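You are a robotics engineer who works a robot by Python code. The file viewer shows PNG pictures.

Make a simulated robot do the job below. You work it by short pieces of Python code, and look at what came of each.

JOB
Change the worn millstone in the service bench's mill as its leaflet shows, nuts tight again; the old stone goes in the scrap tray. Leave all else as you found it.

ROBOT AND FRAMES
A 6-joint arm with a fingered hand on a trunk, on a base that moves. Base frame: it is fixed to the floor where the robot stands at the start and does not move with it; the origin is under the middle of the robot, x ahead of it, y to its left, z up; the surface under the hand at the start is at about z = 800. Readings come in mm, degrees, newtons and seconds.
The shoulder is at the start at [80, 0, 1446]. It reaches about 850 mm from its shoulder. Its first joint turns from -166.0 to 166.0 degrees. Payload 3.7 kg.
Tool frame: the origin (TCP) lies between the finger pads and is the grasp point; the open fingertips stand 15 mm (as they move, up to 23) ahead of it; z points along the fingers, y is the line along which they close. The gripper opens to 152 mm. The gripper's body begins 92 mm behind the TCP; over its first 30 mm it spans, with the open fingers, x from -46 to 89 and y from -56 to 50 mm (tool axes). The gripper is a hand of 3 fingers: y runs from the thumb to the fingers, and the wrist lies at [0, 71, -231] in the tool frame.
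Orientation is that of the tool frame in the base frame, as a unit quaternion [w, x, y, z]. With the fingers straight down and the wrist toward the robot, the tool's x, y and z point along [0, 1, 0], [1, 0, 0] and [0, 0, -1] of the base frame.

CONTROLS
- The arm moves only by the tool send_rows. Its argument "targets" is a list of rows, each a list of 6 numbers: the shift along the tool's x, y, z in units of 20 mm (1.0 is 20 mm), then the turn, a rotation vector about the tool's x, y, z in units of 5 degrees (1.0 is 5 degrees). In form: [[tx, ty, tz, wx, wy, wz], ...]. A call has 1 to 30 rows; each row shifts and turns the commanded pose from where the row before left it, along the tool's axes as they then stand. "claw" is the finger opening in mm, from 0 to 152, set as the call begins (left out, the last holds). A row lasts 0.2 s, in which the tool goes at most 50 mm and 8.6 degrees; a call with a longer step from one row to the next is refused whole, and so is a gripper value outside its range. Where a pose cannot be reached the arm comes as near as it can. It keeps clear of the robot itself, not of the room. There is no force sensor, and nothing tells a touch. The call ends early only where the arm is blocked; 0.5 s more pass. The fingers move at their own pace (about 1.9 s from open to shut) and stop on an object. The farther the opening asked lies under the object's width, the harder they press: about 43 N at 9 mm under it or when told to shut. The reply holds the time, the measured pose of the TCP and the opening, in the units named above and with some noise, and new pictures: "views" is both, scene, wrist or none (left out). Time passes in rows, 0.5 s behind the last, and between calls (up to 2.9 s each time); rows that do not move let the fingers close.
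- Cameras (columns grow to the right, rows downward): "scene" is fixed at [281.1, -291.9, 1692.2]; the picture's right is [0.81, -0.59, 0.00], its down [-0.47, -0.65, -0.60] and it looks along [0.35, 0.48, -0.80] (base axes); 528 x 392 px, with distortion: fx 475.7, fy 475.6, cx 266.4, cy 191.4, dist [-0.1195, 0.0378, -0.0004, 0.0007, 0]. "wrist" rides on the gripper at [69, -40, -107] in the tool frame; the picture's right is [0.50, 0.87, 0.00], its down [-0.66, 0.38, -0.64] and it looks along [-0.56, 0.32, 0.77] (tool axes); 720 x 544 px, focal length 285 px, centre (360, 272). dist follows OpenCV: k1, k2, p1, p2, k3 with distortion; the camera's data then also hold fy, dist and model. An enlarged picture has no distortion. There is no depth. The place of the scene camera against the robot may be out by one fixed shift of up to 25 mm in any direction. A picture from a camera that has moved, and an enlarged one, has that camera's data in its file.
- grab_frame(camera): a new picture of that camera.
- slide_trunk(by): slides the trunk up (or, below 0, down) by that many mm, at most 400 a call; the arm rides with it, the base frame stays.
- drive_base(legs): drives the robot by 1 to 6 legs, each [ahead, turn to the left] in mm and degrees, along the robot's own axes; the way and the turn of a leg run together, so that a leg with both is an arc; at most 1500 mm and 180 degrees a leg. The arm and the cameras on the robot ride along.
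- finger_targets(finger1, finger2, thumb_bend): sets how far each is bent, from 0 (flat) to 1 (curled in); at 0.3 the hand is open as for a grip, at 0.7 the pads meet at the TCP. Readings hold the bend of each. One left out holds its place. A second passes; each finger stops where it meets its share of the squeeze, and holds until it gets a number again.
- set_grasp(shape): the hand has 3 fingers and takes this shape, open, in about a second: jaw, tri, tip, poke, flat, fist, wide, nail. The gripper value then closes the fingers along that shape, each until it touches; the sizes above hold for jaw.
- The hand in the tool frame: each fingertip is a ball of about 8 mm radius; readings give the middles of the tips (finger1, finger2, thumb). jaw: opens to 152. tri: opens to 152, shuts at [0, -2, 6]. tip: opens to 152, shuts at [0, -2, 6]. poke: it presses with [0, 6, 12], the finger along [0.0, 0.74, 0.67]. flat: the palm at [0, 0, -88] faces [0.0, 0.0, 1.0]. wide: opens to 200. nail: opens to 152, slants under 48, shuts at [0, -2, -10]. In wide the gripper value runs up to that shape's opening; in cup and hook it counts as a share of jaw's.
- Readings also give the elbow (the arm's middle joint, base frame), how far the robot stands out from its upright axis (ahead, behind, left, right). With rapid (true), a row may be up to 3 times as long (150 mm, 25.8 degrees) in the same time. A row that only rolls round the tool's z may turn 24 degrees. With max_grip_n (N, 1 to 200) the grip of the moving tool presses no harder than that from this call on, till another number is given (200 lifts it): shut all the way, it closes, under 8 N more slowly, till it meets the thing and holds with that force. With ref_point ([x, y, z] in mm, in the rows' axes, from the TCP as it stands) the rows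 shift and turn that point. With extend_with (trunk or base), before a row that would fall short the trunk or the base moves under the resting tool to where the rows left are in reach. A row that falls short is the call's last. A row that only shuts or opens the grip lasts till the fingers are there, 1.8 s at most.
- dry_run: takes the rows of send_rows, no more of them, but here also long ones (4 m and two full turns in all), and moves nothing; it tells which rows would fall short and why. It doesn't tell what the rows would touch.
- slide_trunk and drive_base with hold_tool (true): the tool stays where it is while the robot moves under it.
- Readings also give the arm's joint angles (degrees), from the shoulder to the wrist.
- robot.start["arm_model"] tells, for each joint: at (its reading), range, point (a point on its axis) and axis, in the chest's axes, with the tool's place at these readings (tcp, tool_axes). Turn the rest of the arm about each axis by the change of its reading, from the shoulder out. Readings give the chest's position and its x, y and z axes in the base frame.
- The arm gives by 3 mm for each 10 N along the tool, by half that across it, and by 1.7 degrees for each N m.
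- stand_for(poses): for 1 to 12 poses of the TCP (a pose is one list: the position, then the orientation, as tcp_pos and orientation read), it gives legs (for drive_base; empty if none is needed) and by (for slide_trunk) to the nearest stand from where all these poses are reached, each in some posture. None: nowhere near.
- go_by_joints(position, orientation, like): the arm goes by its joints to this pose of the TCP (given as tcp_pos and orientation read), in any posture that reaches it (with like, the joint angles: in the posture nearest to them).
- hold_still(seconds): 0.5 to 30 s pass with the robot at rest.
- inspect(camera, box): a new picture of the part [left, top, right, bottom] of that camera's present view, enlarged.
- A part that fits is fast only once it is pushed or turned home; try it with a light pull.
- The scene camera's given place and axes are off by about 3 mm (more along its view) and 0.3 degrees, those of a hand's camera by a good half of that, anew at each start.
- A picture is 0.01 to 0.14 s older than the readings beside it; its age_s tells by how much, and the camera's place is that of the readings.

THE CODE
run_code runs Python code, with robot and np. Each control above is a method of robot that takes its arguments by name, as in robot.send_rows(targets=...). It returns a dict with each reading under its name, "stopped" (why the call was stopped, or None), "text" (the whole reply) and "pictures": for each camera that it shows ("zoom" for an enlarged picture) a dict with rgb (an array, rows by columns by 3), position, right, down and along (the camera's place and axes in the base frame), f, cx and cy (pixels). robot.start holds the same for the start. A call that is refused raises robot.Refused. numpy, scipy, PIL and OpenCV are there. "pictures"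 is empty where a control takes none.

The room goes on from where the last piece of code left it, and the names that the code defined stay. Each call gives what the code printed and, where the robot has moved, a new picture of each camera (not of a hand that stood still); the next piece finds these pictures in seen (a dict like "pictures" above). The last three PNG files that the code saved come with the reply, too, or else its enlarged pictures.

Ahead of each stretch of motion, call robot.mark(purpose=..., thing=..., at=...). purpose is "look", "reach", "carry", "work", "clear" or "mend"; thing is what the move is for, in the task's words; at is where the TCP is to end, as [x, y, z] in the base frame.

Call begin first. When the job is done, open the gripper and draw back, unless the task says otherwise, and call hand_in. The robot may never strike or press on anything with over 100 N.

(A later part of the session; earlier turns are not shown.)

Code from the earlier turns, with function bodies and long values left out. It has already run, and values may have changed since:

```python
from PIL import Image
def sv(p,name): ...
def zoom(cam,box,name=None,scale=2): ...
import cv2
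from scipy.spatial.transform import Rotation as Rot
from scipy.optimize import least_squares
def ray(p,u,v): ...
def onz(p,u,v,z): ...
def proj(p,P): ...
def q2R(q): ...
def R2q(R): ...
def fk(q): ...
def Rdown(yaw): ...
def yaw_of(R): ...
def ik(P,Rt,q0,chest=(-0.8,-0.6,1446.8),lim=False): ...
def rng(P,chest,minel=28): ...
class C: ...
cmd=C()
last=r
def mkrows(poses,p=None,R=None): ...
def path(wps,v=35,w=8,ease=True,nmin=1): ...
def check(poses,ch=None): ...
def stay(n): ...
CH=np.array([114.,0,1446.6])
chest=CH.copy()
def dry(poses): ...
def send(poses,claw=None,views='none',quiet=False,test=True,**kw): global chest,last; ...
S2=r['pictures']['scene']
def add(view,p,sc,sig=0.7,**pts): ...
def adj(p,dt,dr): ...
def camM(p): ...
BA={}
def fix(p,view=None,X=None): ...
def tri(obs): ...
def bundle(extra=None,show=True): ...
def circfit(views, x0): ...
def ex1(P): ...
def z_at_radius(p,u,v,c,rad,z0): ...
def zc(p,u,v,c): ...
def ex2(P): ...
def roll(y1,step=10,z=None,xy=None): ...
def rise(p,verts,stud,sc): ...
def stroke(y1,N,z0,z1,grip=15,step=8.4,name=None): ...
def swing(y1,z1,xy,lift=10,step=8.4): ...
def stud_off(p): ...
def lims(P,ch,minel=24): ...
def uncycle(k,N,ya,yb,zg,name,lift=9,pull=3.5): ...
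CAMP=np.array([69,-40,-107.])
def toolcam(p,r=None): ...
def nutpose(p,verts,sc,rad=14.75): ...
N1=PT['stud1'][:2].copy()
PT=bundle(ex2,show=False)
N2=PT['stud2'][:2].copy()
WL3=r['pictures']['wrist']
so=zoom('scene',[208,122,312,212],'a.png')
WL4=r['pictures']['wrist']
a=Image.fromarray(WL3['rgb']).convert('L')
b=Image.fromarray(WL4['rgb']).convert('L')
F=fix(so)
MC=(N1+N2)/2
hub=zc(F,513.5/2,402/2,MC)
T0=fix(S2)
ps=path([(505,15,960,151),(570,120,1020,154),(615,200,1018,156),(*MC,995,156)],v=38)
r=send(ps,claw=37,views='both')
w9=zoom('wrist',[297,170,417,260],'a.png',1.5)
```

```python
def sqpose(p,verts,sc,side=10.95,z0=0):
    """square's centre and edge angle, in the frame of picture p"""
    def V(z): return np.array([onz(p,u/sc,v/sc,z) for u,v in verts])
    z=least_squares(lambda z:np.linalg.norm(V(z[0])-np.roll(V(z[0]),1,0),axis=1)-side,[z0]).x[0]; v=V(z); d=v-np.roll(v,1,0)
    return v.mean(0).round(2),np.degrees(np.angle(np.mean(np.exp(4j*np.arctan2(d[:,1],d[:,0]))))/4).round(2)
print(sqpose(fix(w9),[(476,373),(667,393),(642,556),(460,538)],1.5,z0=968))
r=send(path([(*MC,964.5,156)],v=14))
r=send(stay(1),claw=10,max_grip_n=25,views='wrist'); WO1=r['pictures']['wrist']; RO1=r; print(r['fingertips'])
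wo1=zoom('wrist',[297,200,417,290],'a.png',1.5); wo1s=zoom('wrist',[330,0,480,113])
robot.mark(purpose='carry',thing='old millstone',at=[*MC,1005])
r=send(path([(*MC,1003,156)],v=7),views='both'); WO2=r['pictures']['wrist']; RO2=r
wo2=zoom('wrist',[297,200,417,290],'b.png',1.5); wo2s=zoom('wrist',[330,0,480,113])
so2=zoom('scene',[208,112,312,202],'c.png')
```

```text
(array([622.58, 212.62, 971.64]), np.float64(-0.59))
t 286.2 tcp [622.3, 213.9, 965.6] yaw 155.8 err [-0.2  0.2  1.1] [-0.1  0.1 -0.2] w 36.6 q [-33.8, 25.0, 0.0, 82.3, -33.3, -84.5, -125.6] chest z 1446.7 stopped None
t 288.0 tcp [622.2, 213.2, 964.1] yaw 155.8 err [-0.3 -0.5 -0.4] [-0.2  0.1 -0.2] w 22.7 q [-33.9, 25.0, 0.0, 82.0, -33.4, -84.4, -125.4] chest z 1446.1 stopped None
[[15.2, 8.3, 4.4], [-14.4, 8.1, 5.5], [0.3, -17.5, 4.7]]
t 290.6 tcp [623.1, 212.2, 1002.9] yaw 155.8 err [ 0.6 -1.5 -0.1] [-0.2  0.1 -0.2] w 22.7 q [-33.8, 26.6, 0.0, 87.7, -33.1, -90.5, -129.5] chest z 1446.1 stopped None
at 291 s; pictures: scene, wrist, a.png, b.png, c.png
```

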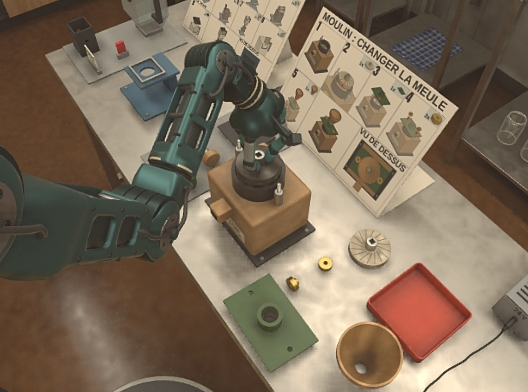

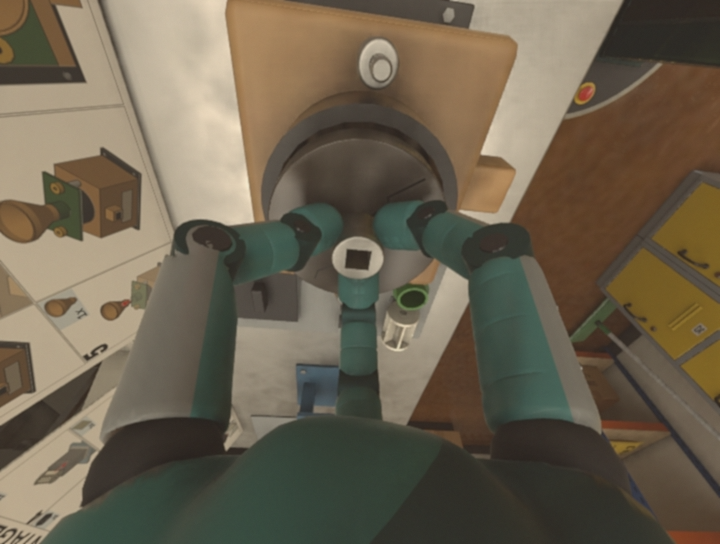

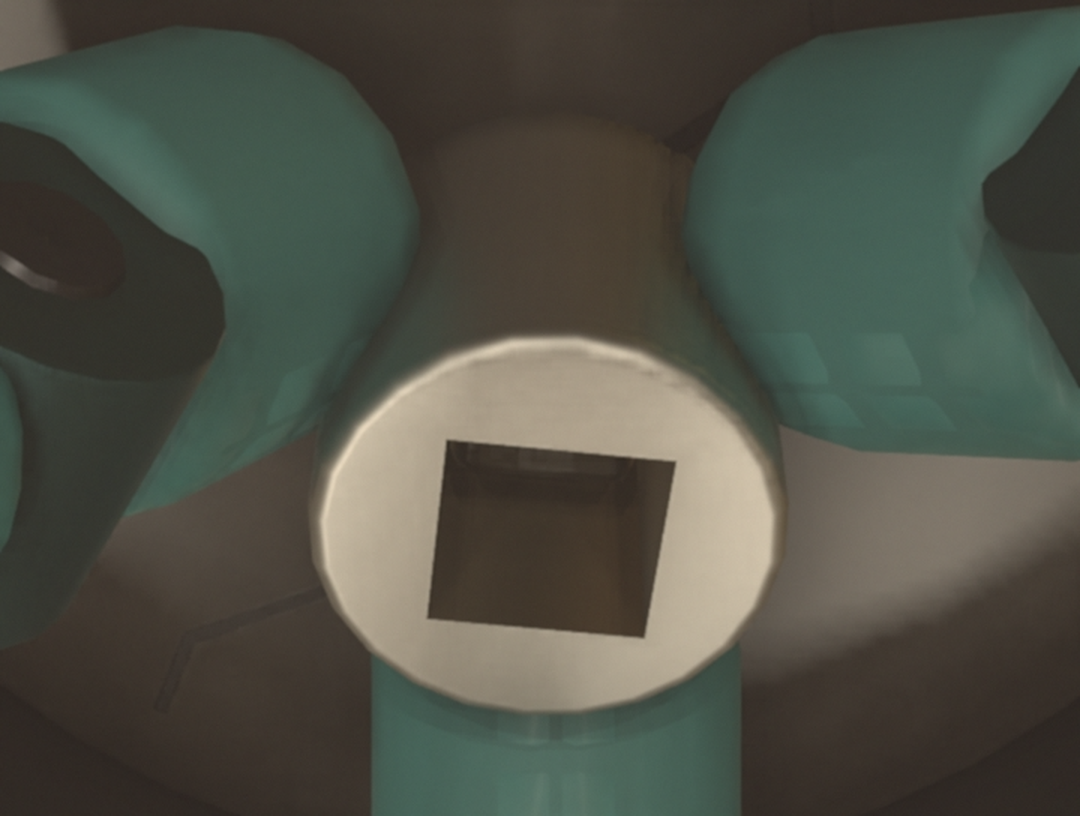

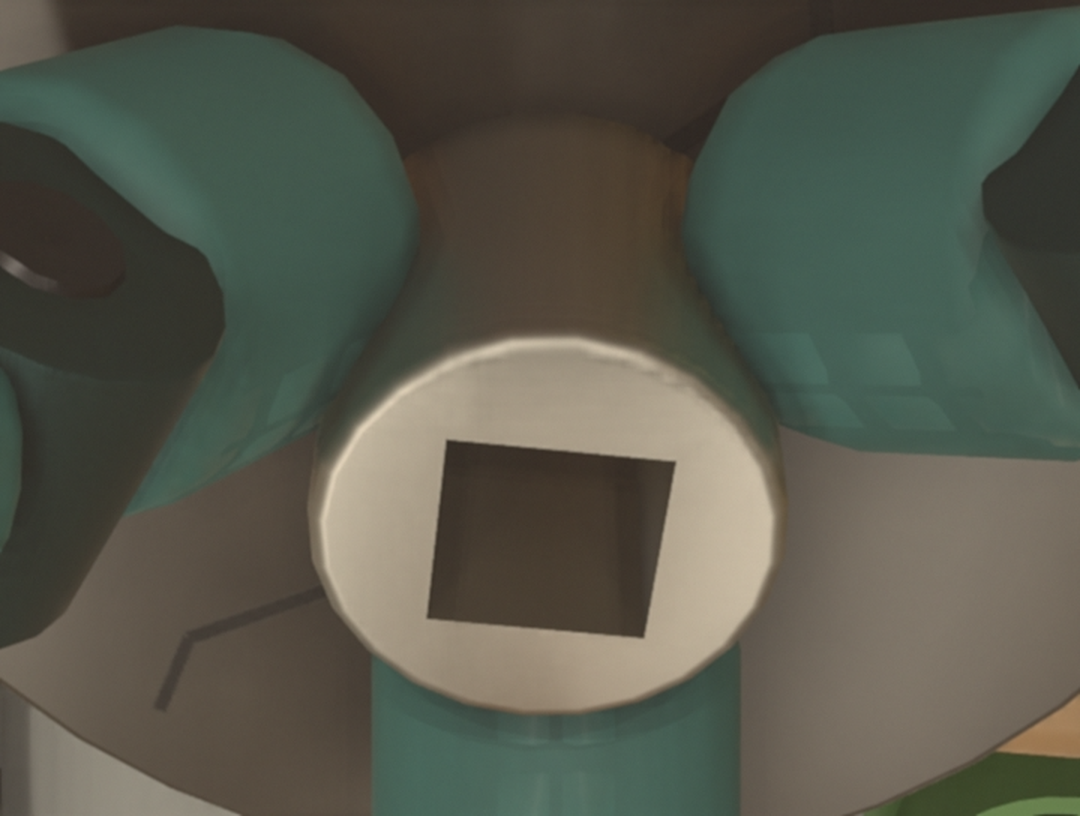

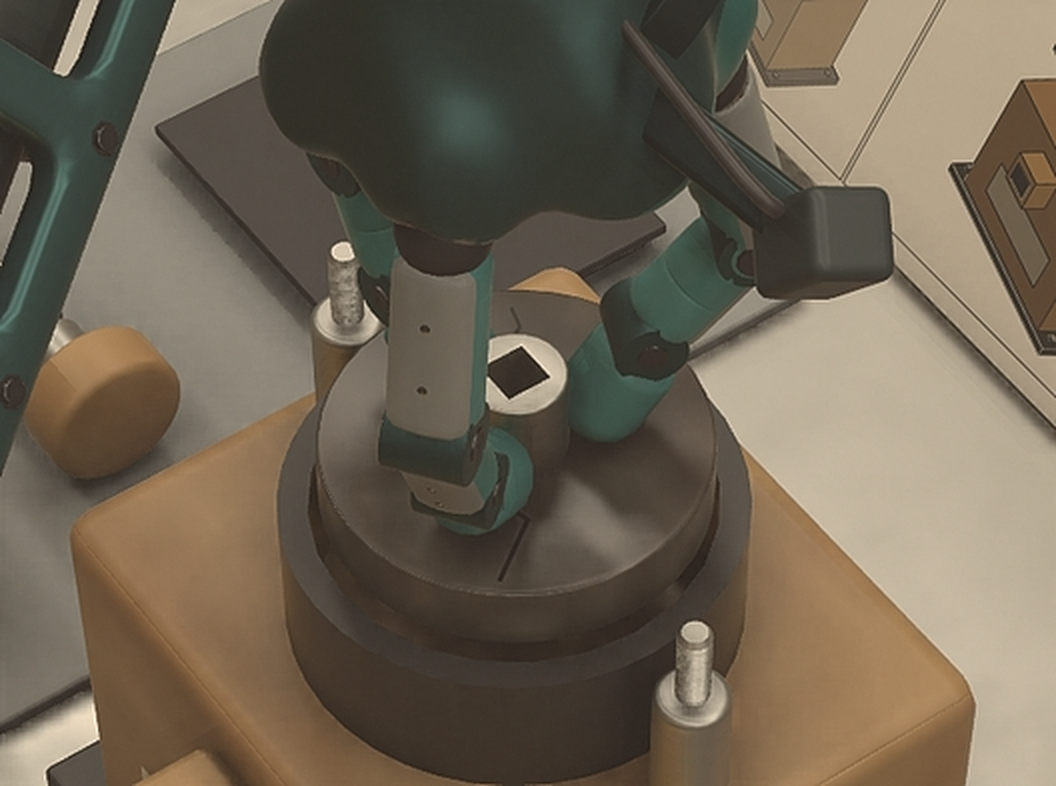

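```python
OLDSQ=[(446,440),(676,462),(644,638),(427,617)]
print(sqpose(toolcam(wo2),OLDSQ,1.5),sqpose(fix(wo1),OLDSQ,1.5,z0=968))
ps=path([(*MC,1025,156),(650,170,1042,154),(715,-20,1010,144),(738,-160,962,135)],v=36)
print([(o[2][2],o[2][4],o[2][5]) for o in check(ps)])
robot.mark(purpose='carry',thing='old millstone',at=[738,-160,837])
r=send(ps)
def trunk(by,**kw):
    global last,chest
    r=robot.slide_trunk(by=by,**kw); last=r
    if not kw.get('hold_tool'): cmd.p=cmd.p+[0,0,by]
    chest=np.array([CH[0],CH[1],r['chest position'][2]])
    print('trunk',r['tcp_pos'],(np.array(r['tcp_pos'])-cmd.p).round(1),r['chest position'],r['trunk travel left (down, up)'],r['stopped']); return r
r=trunk(-100)
st2=zoom('scene',[360,250,480,370],'a.png')
se=zoom('scene',[228,145,292,200],'b.png')
```

```text
(array([-1.01, -0.17, -5.56]), np.float64(-23.29)) (array([623.17, 212.95, 970.42]), np.float64(-0.99))
[(np.float64(90.0), np.float64(-93.0), np.float64(-132.0)), (np.float64(92.0), np.float64(-95.0), np.float64(-135.0)), (np.float64(92.0), np.float64(-94.0), np.float64(-137.0)), (np.float64(91.0), np.float64(-92.0), np.float64(-139.0)), (np.float64(90.0), np.float64(-90.0), np.float64(-140.0)), (np.float64(88.0), np.float64(-88.0), np.float64(-142.0)), (np.float64(86.0), np.float64(-85.0), np.float64(-143.0)), (np.float64(83.0), np.float64(-82.0), np.float64(-143.0)), (np.float64(80.0), np.float64(-80.0), np.float64(-144.0)), (np.float64(76.0), np.float64(-76.0), np.float64(-145.0)), (np.float64(72.0), np.float64(-73.0), np.float64(-145.0)), (np.float64(66.0), np.float64(-69.0), np.float64(-144.0)), (np.float64(59.0), np.float64(-64.0), np.float64(-143.0)), (np.float64(56.0), np.float64(-62.0), np.float64(-143.0))]
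t 294.0 tcp [736.6, -159.9, 961.3] yaw 134.8 err [-1.4  0.1 -0.7] [-0.4  0.1 -0.2] w 22.5 q [12.5, 38.3, 0.0, 57.6, -23.4, -62.6, -142.7] chest z 1446.1 stopped None
trunk [737.6, -158.9, 862.3] [-0.4  1.1  0.3] [116.5, 0.0, 1347.2] [-707.0, 133.0] None
at 296 s; pictures: scene, wrist, a.png, b.png
```

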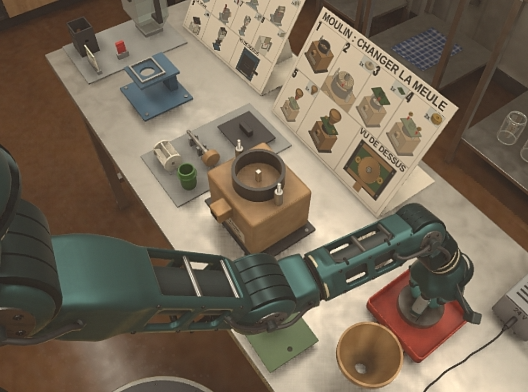

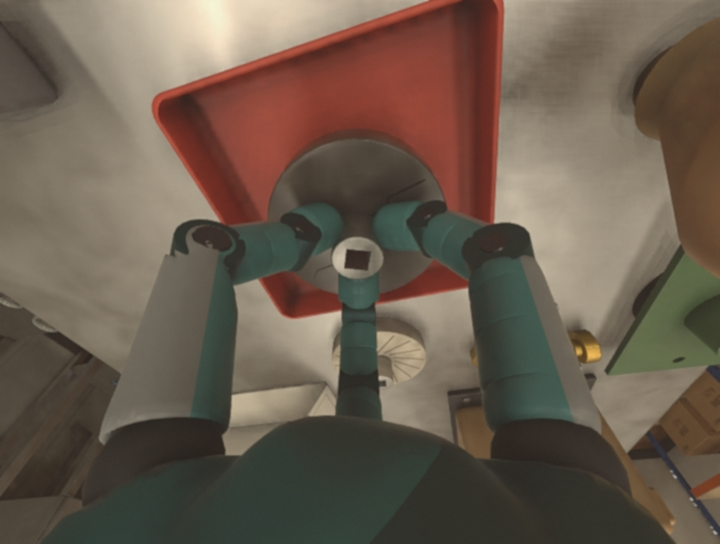

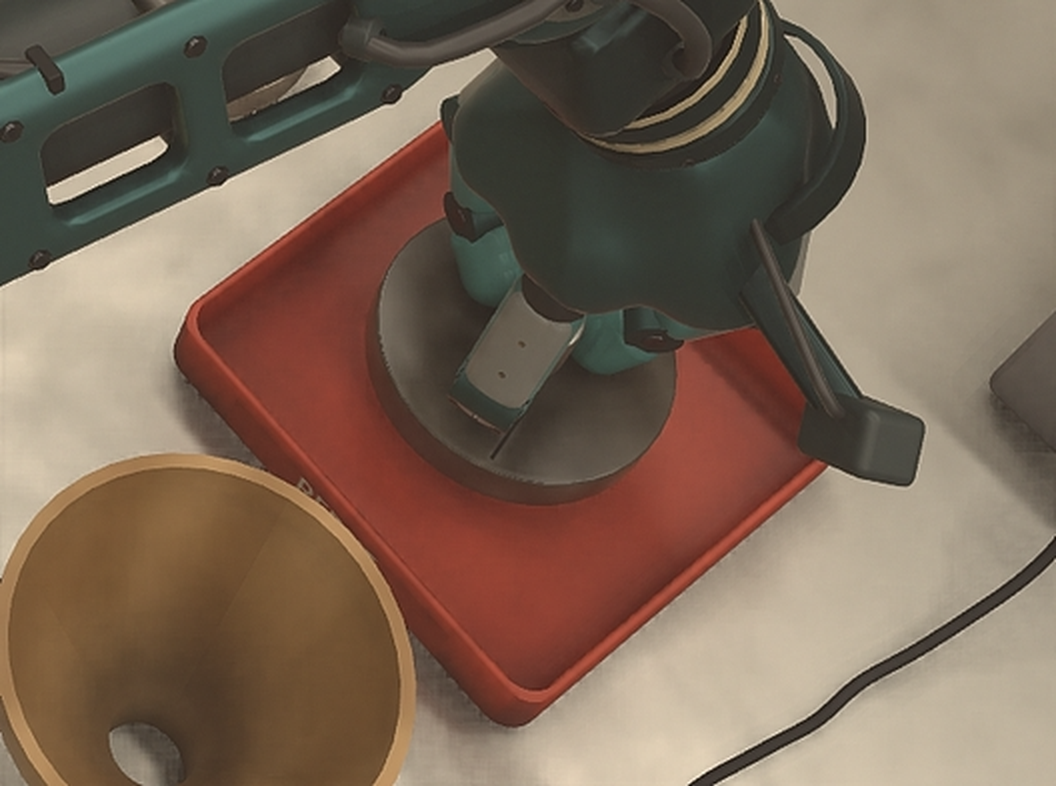

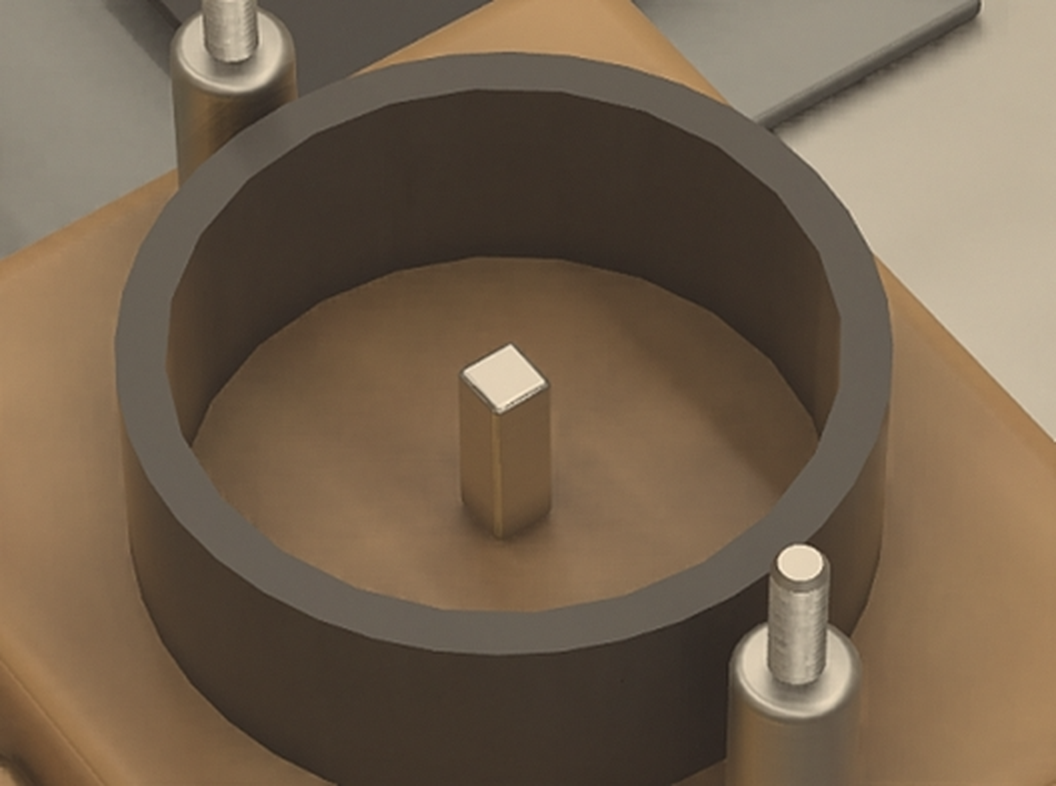

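```python
F=fix(se); zt=zc(F,505/2,376/2,MC); print('shaft top',zt)
V=np.array([onz(F,u/2,v/2,zt[0][2]) for u,v in [(511,344),(547,381),(499,408),(463,371)]]); d=V-np.roll(V,1,0); print(np.linalg.norm(d,axis=1),np.degrees(np.angle(np.mean(np.exp(4j*np.arctan2(d[:,1],d[:,0]))))/4))
r=send([(np.array([738,-160,z]),Rdown(135)) for z in (854,846,840,837,835.3)],views='wrist'); Wa=r['pictures']['wrist']
robot.mark(purpose='clear',thing='old millstone',at=[738,-160,835.3])
r=send(stay(1),claw=38,views='wrist'); Wb=r['pictures']['wrist']
a=Image.fromarray(Wa['rgb']).convert('L'); b=Image.fromarray(Wb['rgb']).convert('L'); Image.merge('RGB',(a,b,b)).save('a.png')
```

```text
shaft top (array([622.7, 213.6, 958.2]), np.float64(0.2))
[8.25  8.367 8.216 8.342] 0.6680787051415304
t 297.3 tcp [736.3, -160.9, 836.9] yaw 134.8 err [-1.7 -0.9  1.6] [-0.4 -0.  -0.2] w 22.6 q [12.6, 39.1, 0.0, 50.5, -24.9, -56.8, -139.8] chest z 1347.2 stopped None
t 298.8 tcp [737.9, -161.1, 834.8] yaw 134.8 err [-0.1 -1.1 -0.5] [-0.4  0.1 -0.2] w 38.4 q [12.6, 39.2, 0.0, 50.1, -24.9, -56.6, -139.6] chest z 1347.2 stopped None
at 299 s; pictures: scene, wrist, a.png
```

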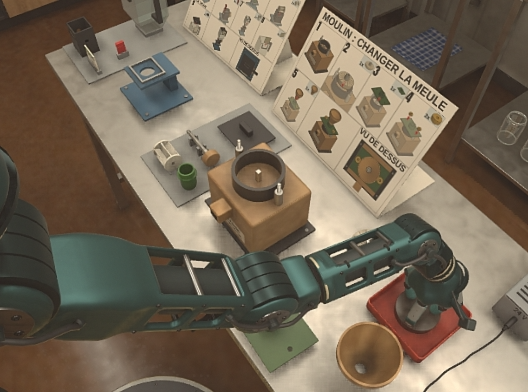

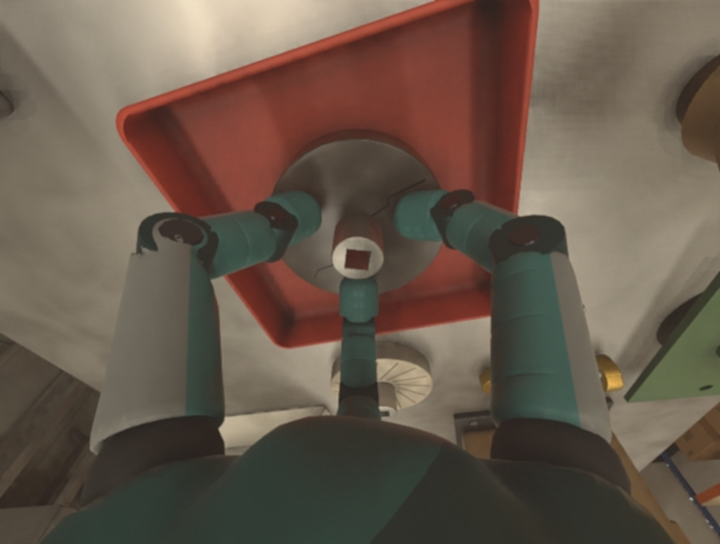

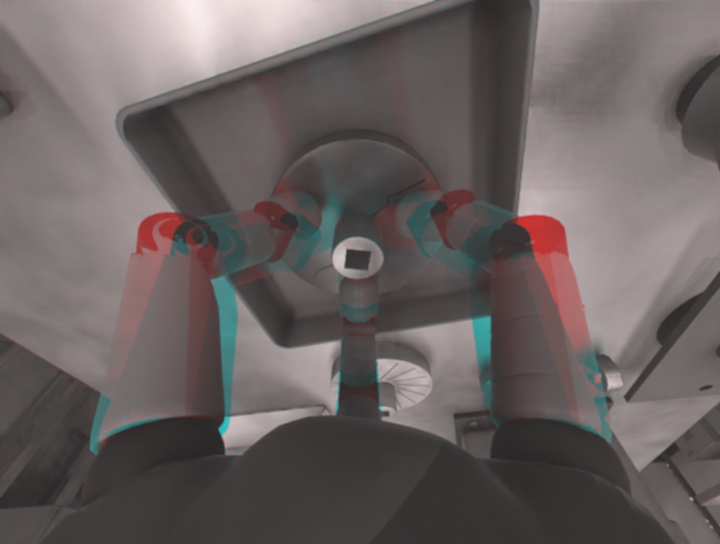

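```python
SC=np.mean([PT[k] for k in ('sq1','sq2','sq3','sq4')],0); print(SC)
ps=[(np.array([738,-160,z]),Rdown(135)) for z in (843,856)]
c0=cmd.p.copy(); cmd.p=ps[-1][0]
ps+=path([(741,-135,878,137),(757,-25,878,147),(*SC[:2],860,150)],v=34); cmd.p=c0
print([(o[2][2],o[2][4],o[2][5]) for o in check(ps)])
robot.mark(purpose='reach',thing='new millstone',at=[*SC[:2],833])
r=send(ps,views='both')
w10=zoom('wrist',[297,170,417,260],'a.png',1.5)
```

```text
[761.57    1.235 837.849]
[(np.float64(51.0), np.float64(-58.0), np.float64(-141.0)), (np.float64(54.0), np.float64(-60.0), np.float64(-142.0)), (np.float64(58.0), np.float64(-64.0), np.float64(-143.0)), (np.float64(61.0), np.float64(-66.0), np.float64(-144.0)), (np.float64(62.0), np.float64(-67.0), np.float64(-143.0)), (np.float64(62.0), np.float64(-67.0), np.float64(-143.0)), (np.float64(61.0), np.float64(-66.0), np.float64(-142.0)), (np.float64(57.0), np.float64(-64.0), np.float64(-141.0)), (np.float64(55.0), np.float64(-62.0), np.float64(-141.0))]
t 301.1 tcp [761.4, 1.0, 861.0] yaw 149.7 err [-0.2 -0.2  1. ] [ 0.1  0.3 -0.3] w 38.5 q [-4.1, 39.2, 0.0, 55.6, -24.0, -62.5, -140.7] chest z 1347.2 stopped None
at 301 s; pictures: scene, wrist, a.png
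```

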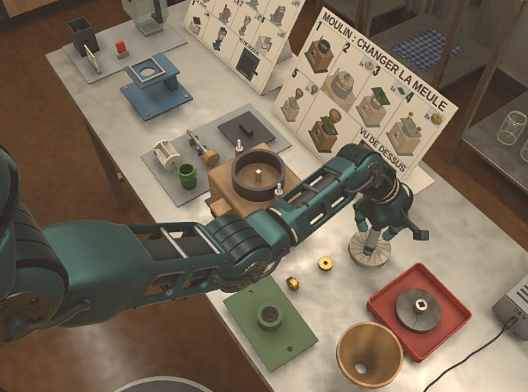

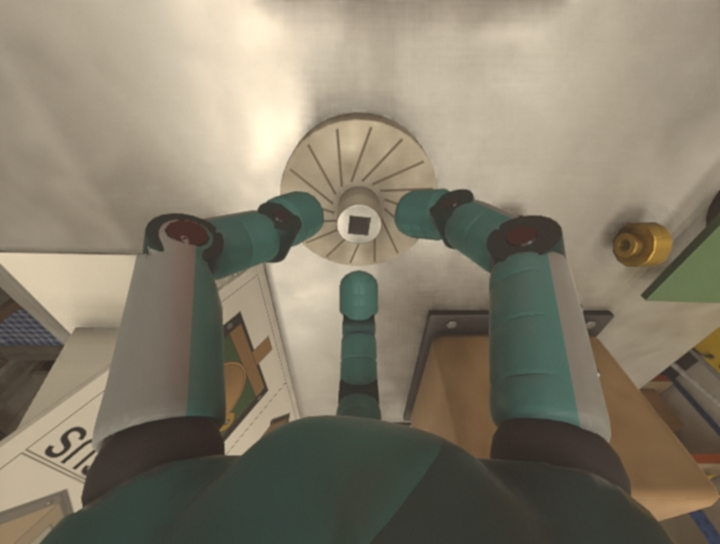

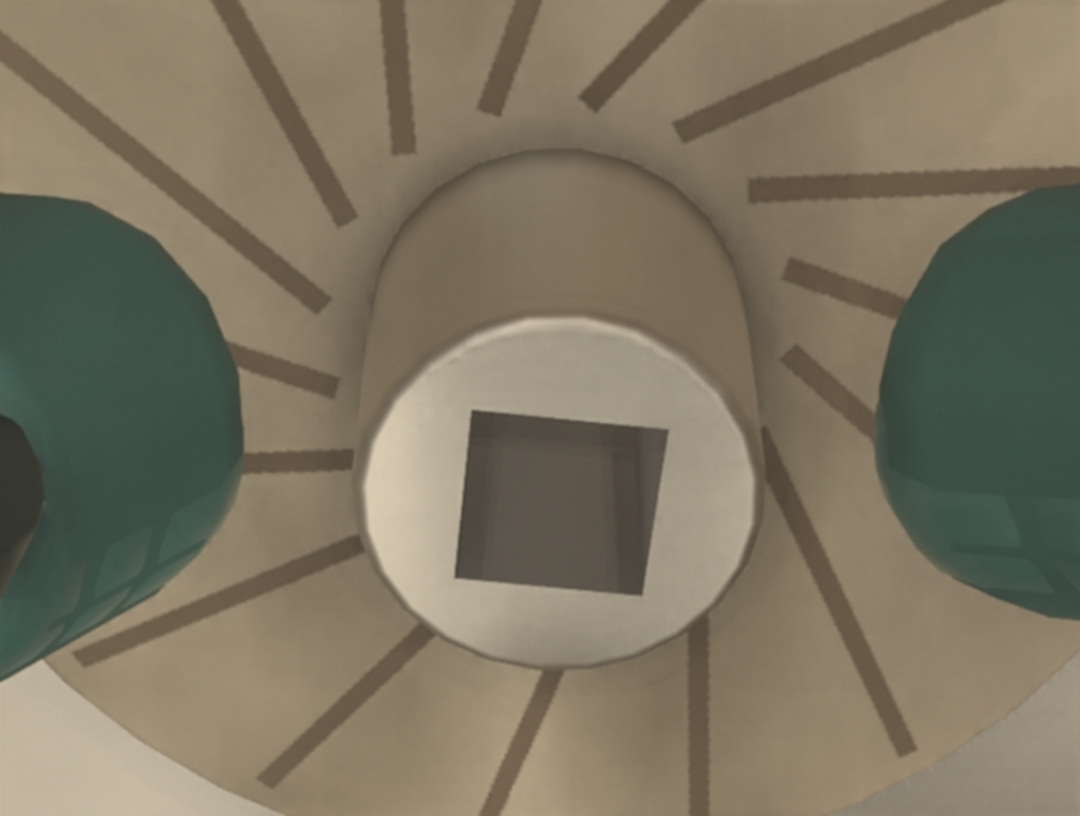

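```python
print(sqpose(toolcam(w10),[(472,409),(668,430),(643,596),(455,577)],1.5))
r=send(path([(*SC[:2],832.7,150)],v=14))
r=send(stay(1),claw=10,max_grip_n=25); print(r['fingertips'])
robot.mark(purpose='carry',thing='new millstone',at=[*MC,1005])
r=trunk(100)
wn1=zoom('wrist',[297,200,417,290],'a.png',1.5)
```

```text
(array([ 1.03, -0.85, 19.91]), np.float64(-23.56))
t 302.0 tcp [761.8, 0.3, 834.1] yaw 149.7 err [ 0.2 -0.9  1.4] [ 0.1  0.3 -0.3] w 38.5 q [-4.0, 40.3, 0.0, 47.6, -25.6, -56.2, -137.4] chest z 1346.9 stopped None
t 303.1 tcp [762.3, 0.3, 832.0] yaw 149.7 err [ 0.7 -0.9 -0.7] [ 0.1  0.3 -0.3] w 22.2 q [-4.0, 40.4, 0.0, 47.1, -25.8, -56.0, -137.2] chest z 1346.8 stopped None
[[15.9, 9.4, 5.3], [-13.0, 8.5, 5.2], [0.0, -15.8, 4.6]]
trunk [761.9, 0.4, 930.4] [ 0.3 -0.8 -2.3] [115.8, -0.2, 1446.6] [-807.0, 33.0] None
at 305 s; pictures: scene, wrist, a.png
```

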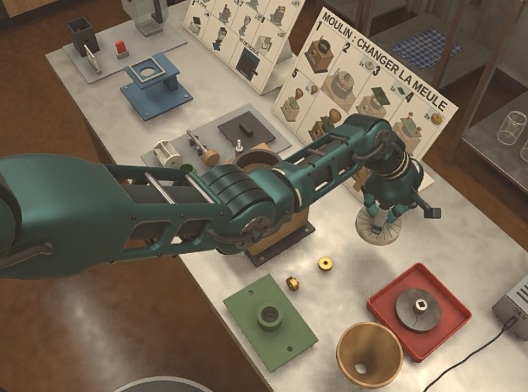

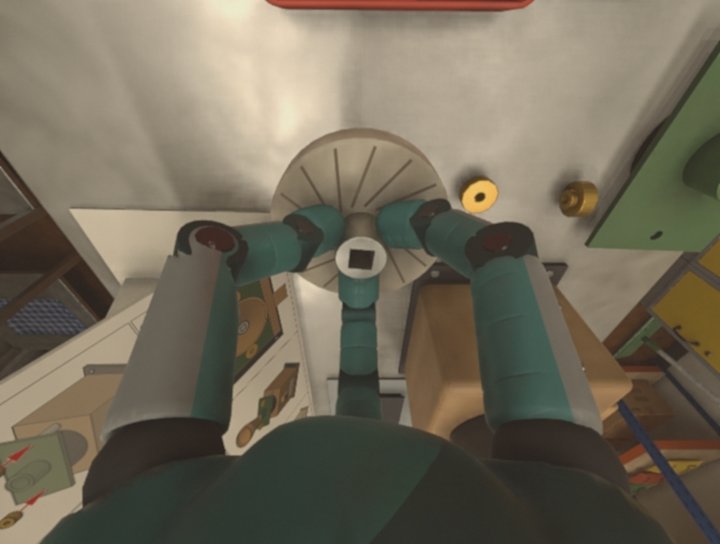

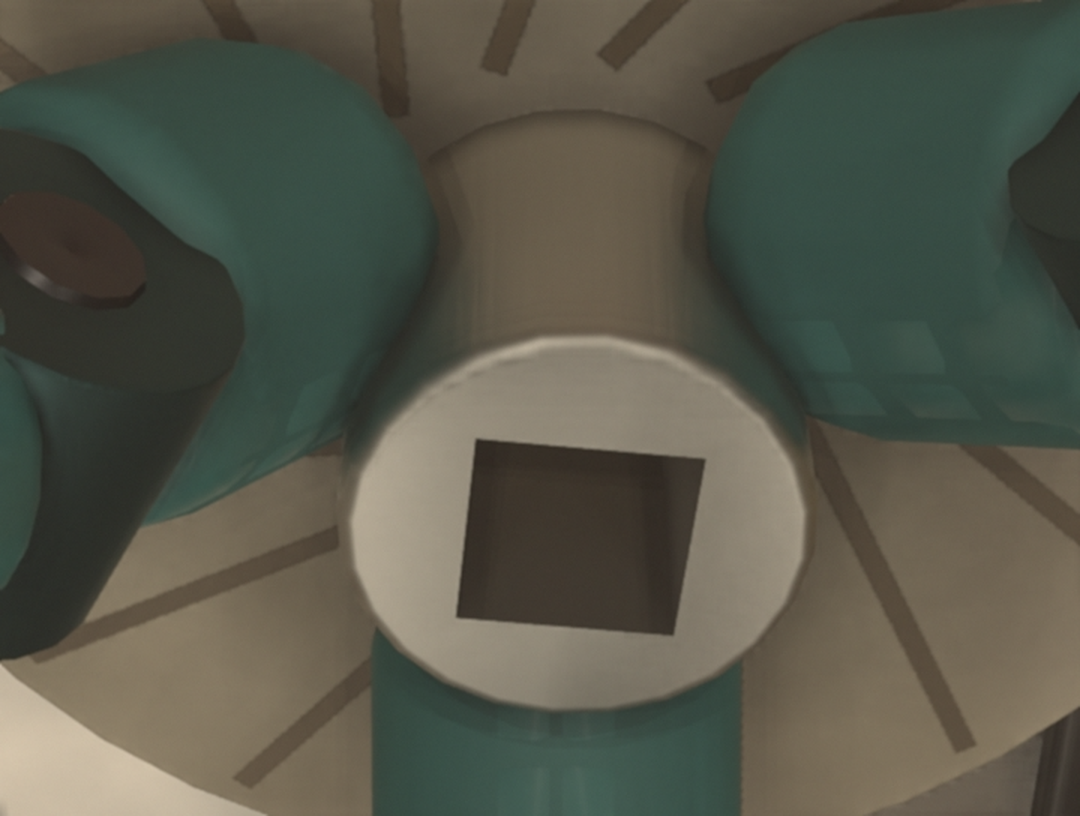

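```python
R0t=q2R(robot.start['orientation']); 
AX=np.stack([[0.5,0.866,0],[-0.6634,0.383,-0.6428],[-0.5567,0.3214,0.766]],1)
def toolcam(p,r=None):
    o=dict(p); M=BA['M']; Q=Rot.from_rotvec(np.radians(AX@M[3:])).as_matrix()
    o['position']=CAMP+AX@M[:3]
    for i,k in enumerate(('right','down','along')): o[k]=Q@AX[:,i]
    return o
NEWSQ=[(475,438),(706,460),(674,635),(456,617)]
so_=sqpose(toolcam(wo2),OLDSQ,1.5); sn_=sqpose(toolcam(wn1),NEWSQ,1.5); print(so_,sn_)
dxy=(Rdown(156)@(sn_[0]-so_[0]))[:2]; print(dxy)
tg=MC-dxy
ps=path([(745,30,985,151),(680,140,1036,154),(628,204,1036,156),(*tg,1018,156),(*tg,1003,156)],v=32)
print([(o[0],o[2][2],o[2][4]) for o in check(ps)])
robot.mark(purpose='carry',thing='new millstone',at=[*tg,1003])
r=send(ps,views='both'); WN2=r['pictures']['wrist']; RN2=r
wn2=zoom('wrist',[297,200,417,290]); wn2s=zoom('wrist',[330,0,480,113]); sn2=zoom('scene',[208,112,312,202])
def ovl(p,q,name,s=1.3):
    a=Image.fromarray(p['rgb']).convert('L'); b=Image.fromarray(q['rgb']).convert('L'); im=Image.merge('RGB',(a,b,b)); im.resize((int(im.width*s),int(im.height*s)),Image.LANCZOS).save(name)
ovl(wo2,wn2,'a.png'); ovl(wo2s,wn2s,'b.png'); ovl(so2,sn2,'c.png',2)
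```

```text
(array([ 1.22, -1.82, -8.09]), np.float64(-23.26)) (array([ 2.18, -0.72, -8.31]), np.float64(-23.74))
[-1.395 -0.43 ]
[(array([758.,   8., 949.]), np.float64(54.0), np.float64(-60.0)), (array([750.,  21., 974.]), np.float64(62.0), np.float64(-67.0)), (array([740.,  39., 993.]), np.float64(69.0), np.float64(-73.0)), (array([ 728.,   61., 1009.]), np.float64(75.0), np.float64(-78.0)), (array([ 715.,   84., 1021.]), np.float64(79.0), np.float64(-82.0)), (array([ 701.,  108., 1031.]), np.float64(83.0), np.float64(-85.0)), (array([ 685.,  132., 1036.]), np.float64(86.0), np.float64(-88.0)), (array([ 667.,  156., 1036.]), np.float64(88.0), np.float64(-90.0)), (array([ 648.,  178., 1036.]), np.float64(91.0), np.float64(-93.0)), (array([ 630.,  201., 1036.]), np.float64(92.0), np.float64(-95.0)), (array([ 624.,  214., 1015.]), np.float64(89.0), np.float64(-92.0)), (array([ 624.,  214., 1003.]), np.float64(87.0), np.float64(-90.0))]
t 307.8 tcp [624.6, 211.6, 1000.6] yaw 155.9 err [ 0.7 -2.5 -2.4] [-0.2  0.4 -0.1] w 22.2 q [-33.4, 26.7, 0.0, 87.6, -32.9, -90.2, -129.9] chest z 1446.5 stopped None
at 308 s; pictures: scene, wrist, a.png, b.png, c.png
```

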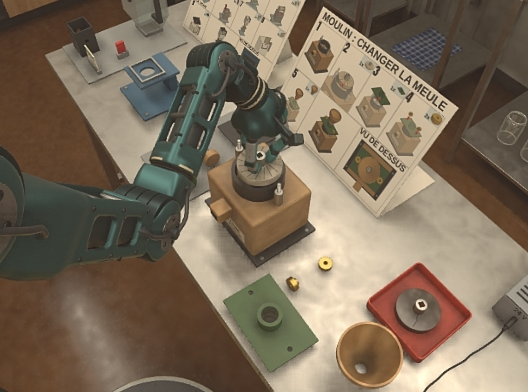

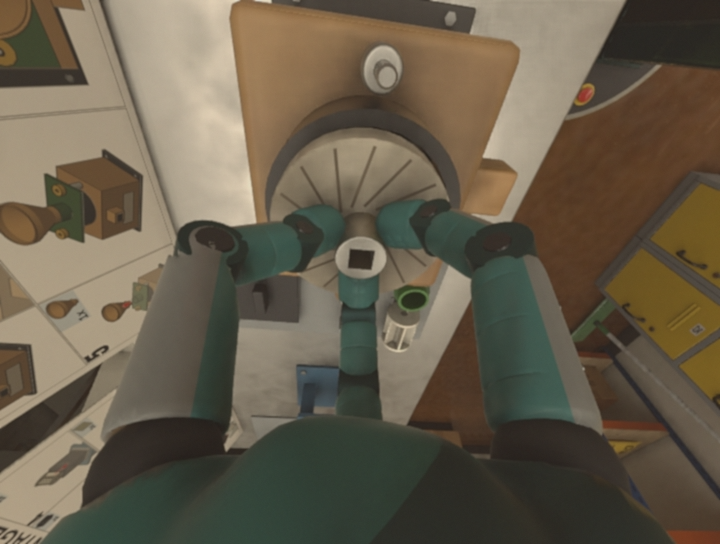

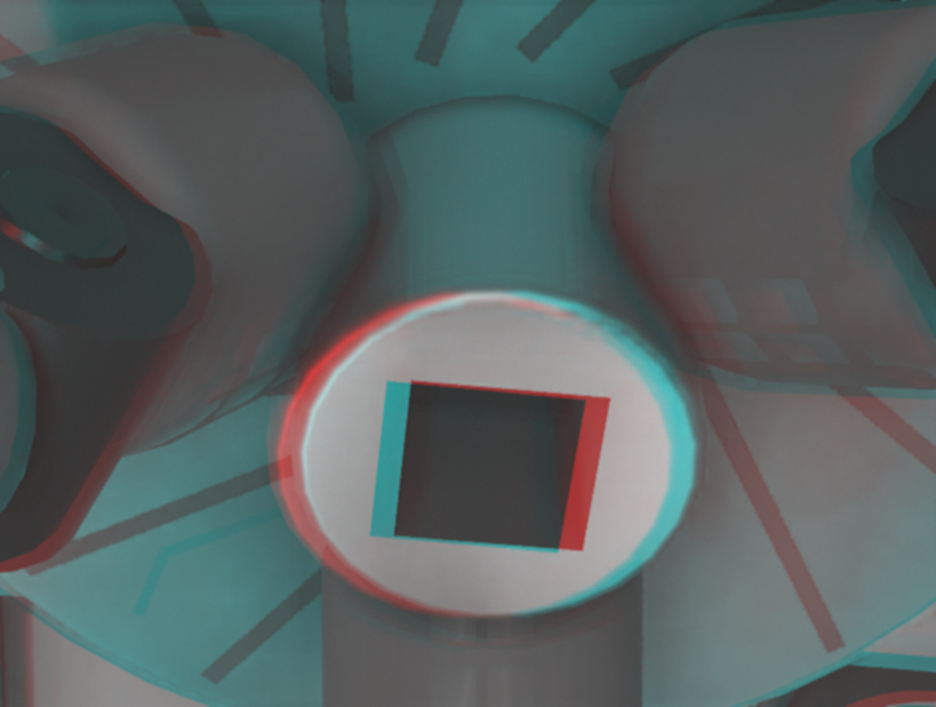

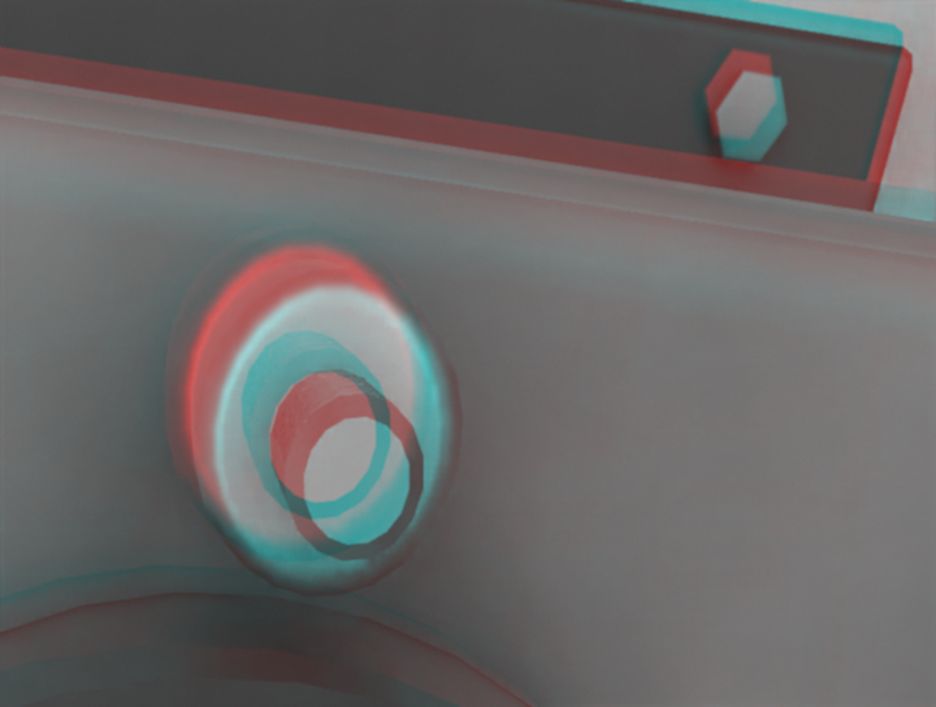

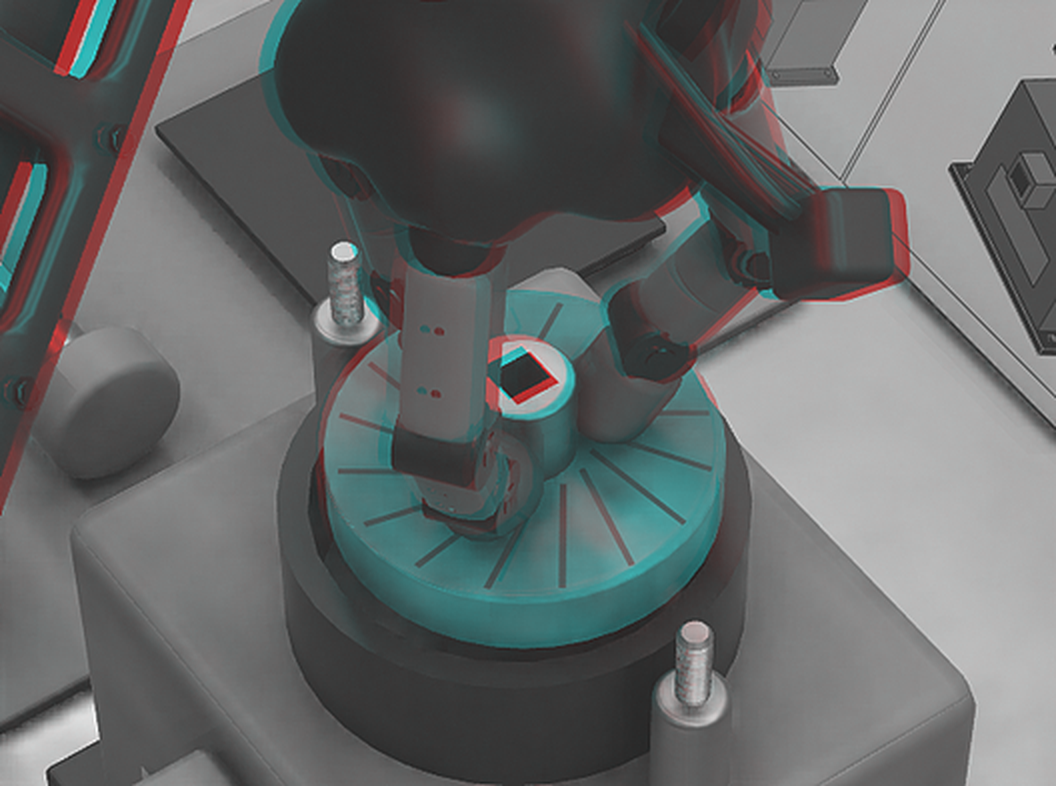

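```python
def show(p,name,s=1.3):
    im=Image.fromarray(p['rgb']); im.resize((int(im.width*s),int(im.height*s)),Image.LANCZOS).save(name)
show(wo1s,'a.png'); show(wo2s,'b.png'); show(wn2s,'c.png')
```

```text
at 308 s; pictures: a.png, b.png, c.png
```

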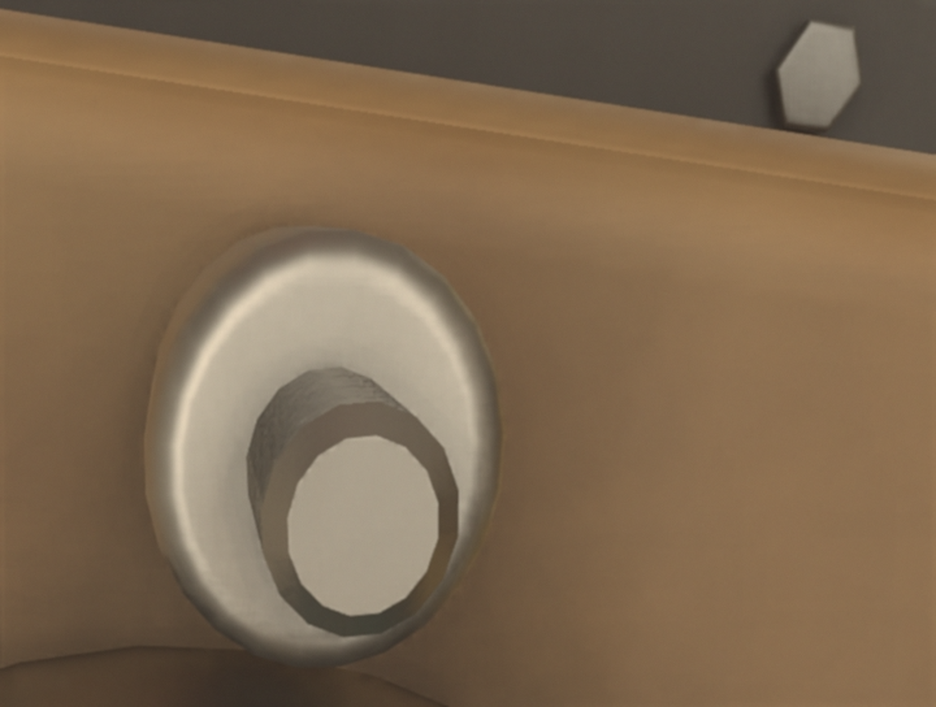

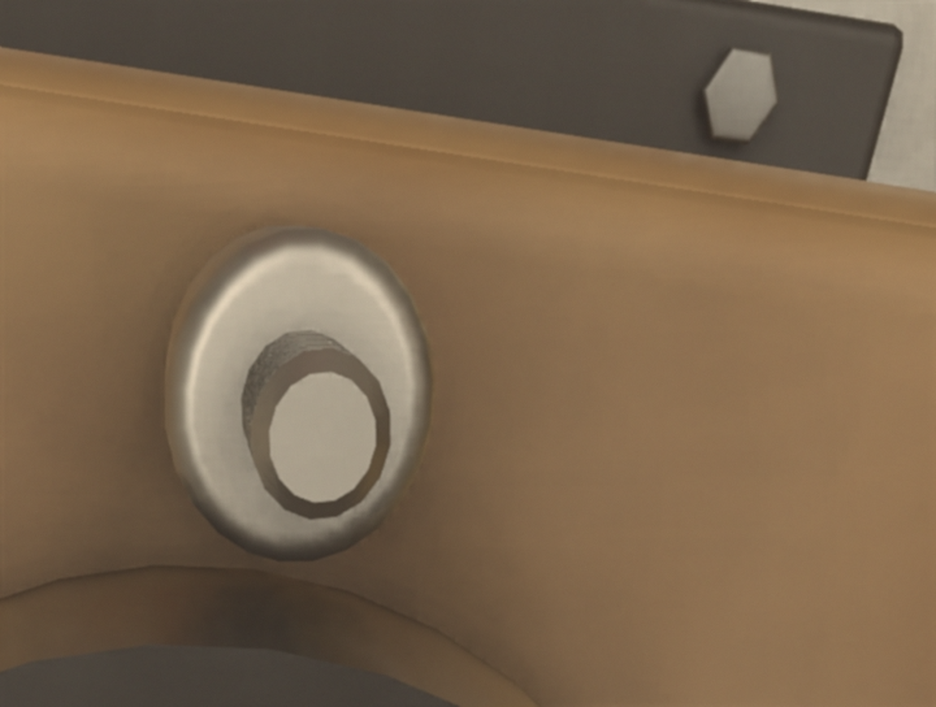

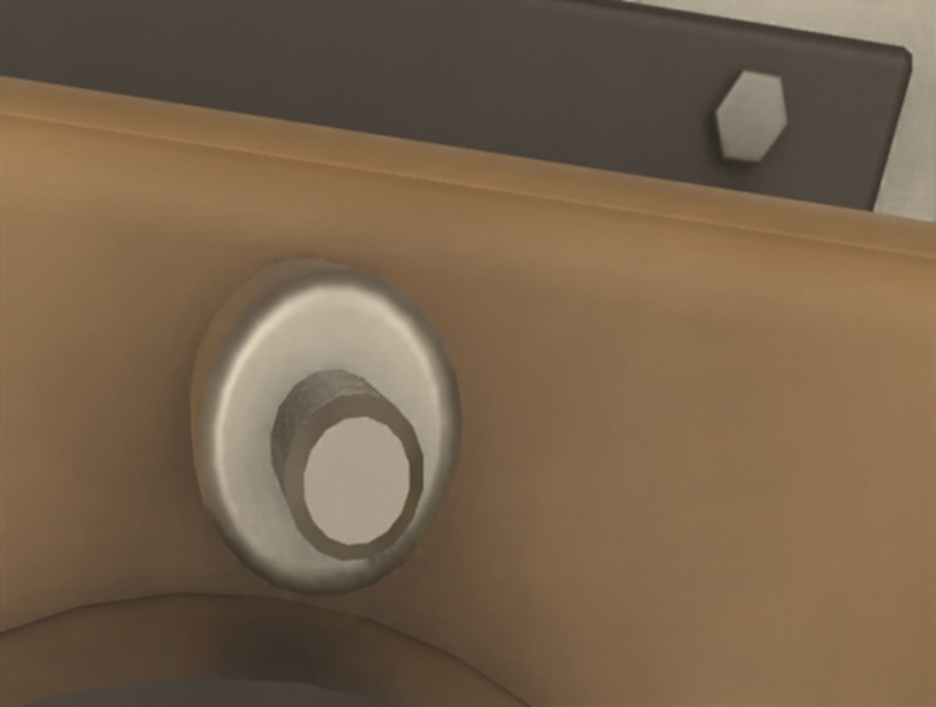

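```python
def handpose(obs,r):
    """true tool pose from known points seen in wrist pictures; obs: [(pic,u,v,P)]"""
    T0=np.array(r['tcp_pos']); R0=q2R(r['orientation'])
    def f(x):
        Rr=Rot.from_rotvec(np.radians(x[3:])).as_matrix()@R0; res=[x[:3]/[1.2,1.2,0.8],x[3:]/0.12]
        for p,u,v,P in obs: res.append((proj(toolcam(p),Rr.T@(P-T0-x[:3]))[0]-[u,v])/1.5)
        return np.concatenate(res)
    s=least_squares(f,np.zeros(6)); return T0+s.x[:3],Rot.from_rotvec(np.radians(s.x[3:])).as_matrix()@R0,s.x
for nm,p,a,b,rr,sq_ in [('old seated',wo1s,(363,526),(819,73),RO1,so_),('old hover',wo2s,(323,437),(741,94),RO2,so_),('new hover',wn2s,(356,481),(752,116),RN2,sn_)]:
    T,Rr,x=handpose([(p,a[0]/1.3,a[1]/1.3,PT['stud1']),(p,b[0]/1.3,b[1]/1.3,PT['boltB'])],rr)
    print(nm,T.round(1),x.round(2),'hub',(T+Rr@sq_[0]).round(2),'bottom',(T+Rr@(sq_[0]+[0,0,38])).round(2),'yaw',round(yaw_of(Rr),2))
```

```text
old seated [621.5 214.5 963.6] [-0.72  1.31 -0.52  0.17 -0.11 -0.05] hub [622.64 212.66 971.67] bottom [622.63 212.62 933.67] yaw 155.71
old hover [ 622.3  214.2 1002.5] [-0.77  2.02 -0.44  0.17 -0.12 -0.04] hub [ 623.49  212.37 1010.56] bottom [623.48 212.33 972.56] yaw 155.72
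new hover [ 624.1  212.6 1000.1] [-0.46  1.02 -0.53  0.15 -0.18 -0.02] hub [ 623.93  210.35 1008.38] bottom [623.8  210.28 970.39] yaw 155.9
at 308 s; pictures: none, as the robot has not moved
```

```python
def bright_blob(p,near,rad=140):
    """centre of the stud's flat top face near a pixel"""
    g=cv2.GaussianBlur(p['rgb'].astype(np.float32).mean(2),(0,0),1.2); u,v=int(near[0]),int(near[1]); val=np.median(g[v-4:v+5,u-4:u+5])
    m=(np.abs(g-val)<0.09*val).astype(np.uint8); m=cv2.morphologyEx(m,cv2.MORPH_OPEN,np.ones((5,5))); n,lab,stt,cen=cv2.connectedComponentsWithStats(m)
    return cen[lab[v,u]],stt[lab[v,u],4]
tg=tg+[-1.25,2.35]
robot.mark(purpose='carry',thing='new millstone',at=[*tg,996])
r=send([(np.array([*tg,1002.]),Rdown(155.6)),(np.array([*tg,999.]),Rdown(155.6)),(np.array([*tg,996.]),Rdown(155.6))],views='both'); RN3=r
wn3=zoom('wrist',[297,200,417,290],'b.png',1.5); wn3s=zoom('wrist',[330,0,480,113],'a.png',1.3); sn3=zoom('scene',[218,132,302,202],'c.png')
```

```text
t 308.9 tcp [622.9, 215.2, 994.7] yaw 155.3 err [ 0.2 -1.3 -1.3] [-0.2  0.1 -0.3] w 21.8 q [-34.0, 26.6, 0.0, 86.1, -33.3, -89.4, -128.3] chest z 1446.5 stopped None
at 309 s; pictures: scene, wrist, b.png, a.png, c.png
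```

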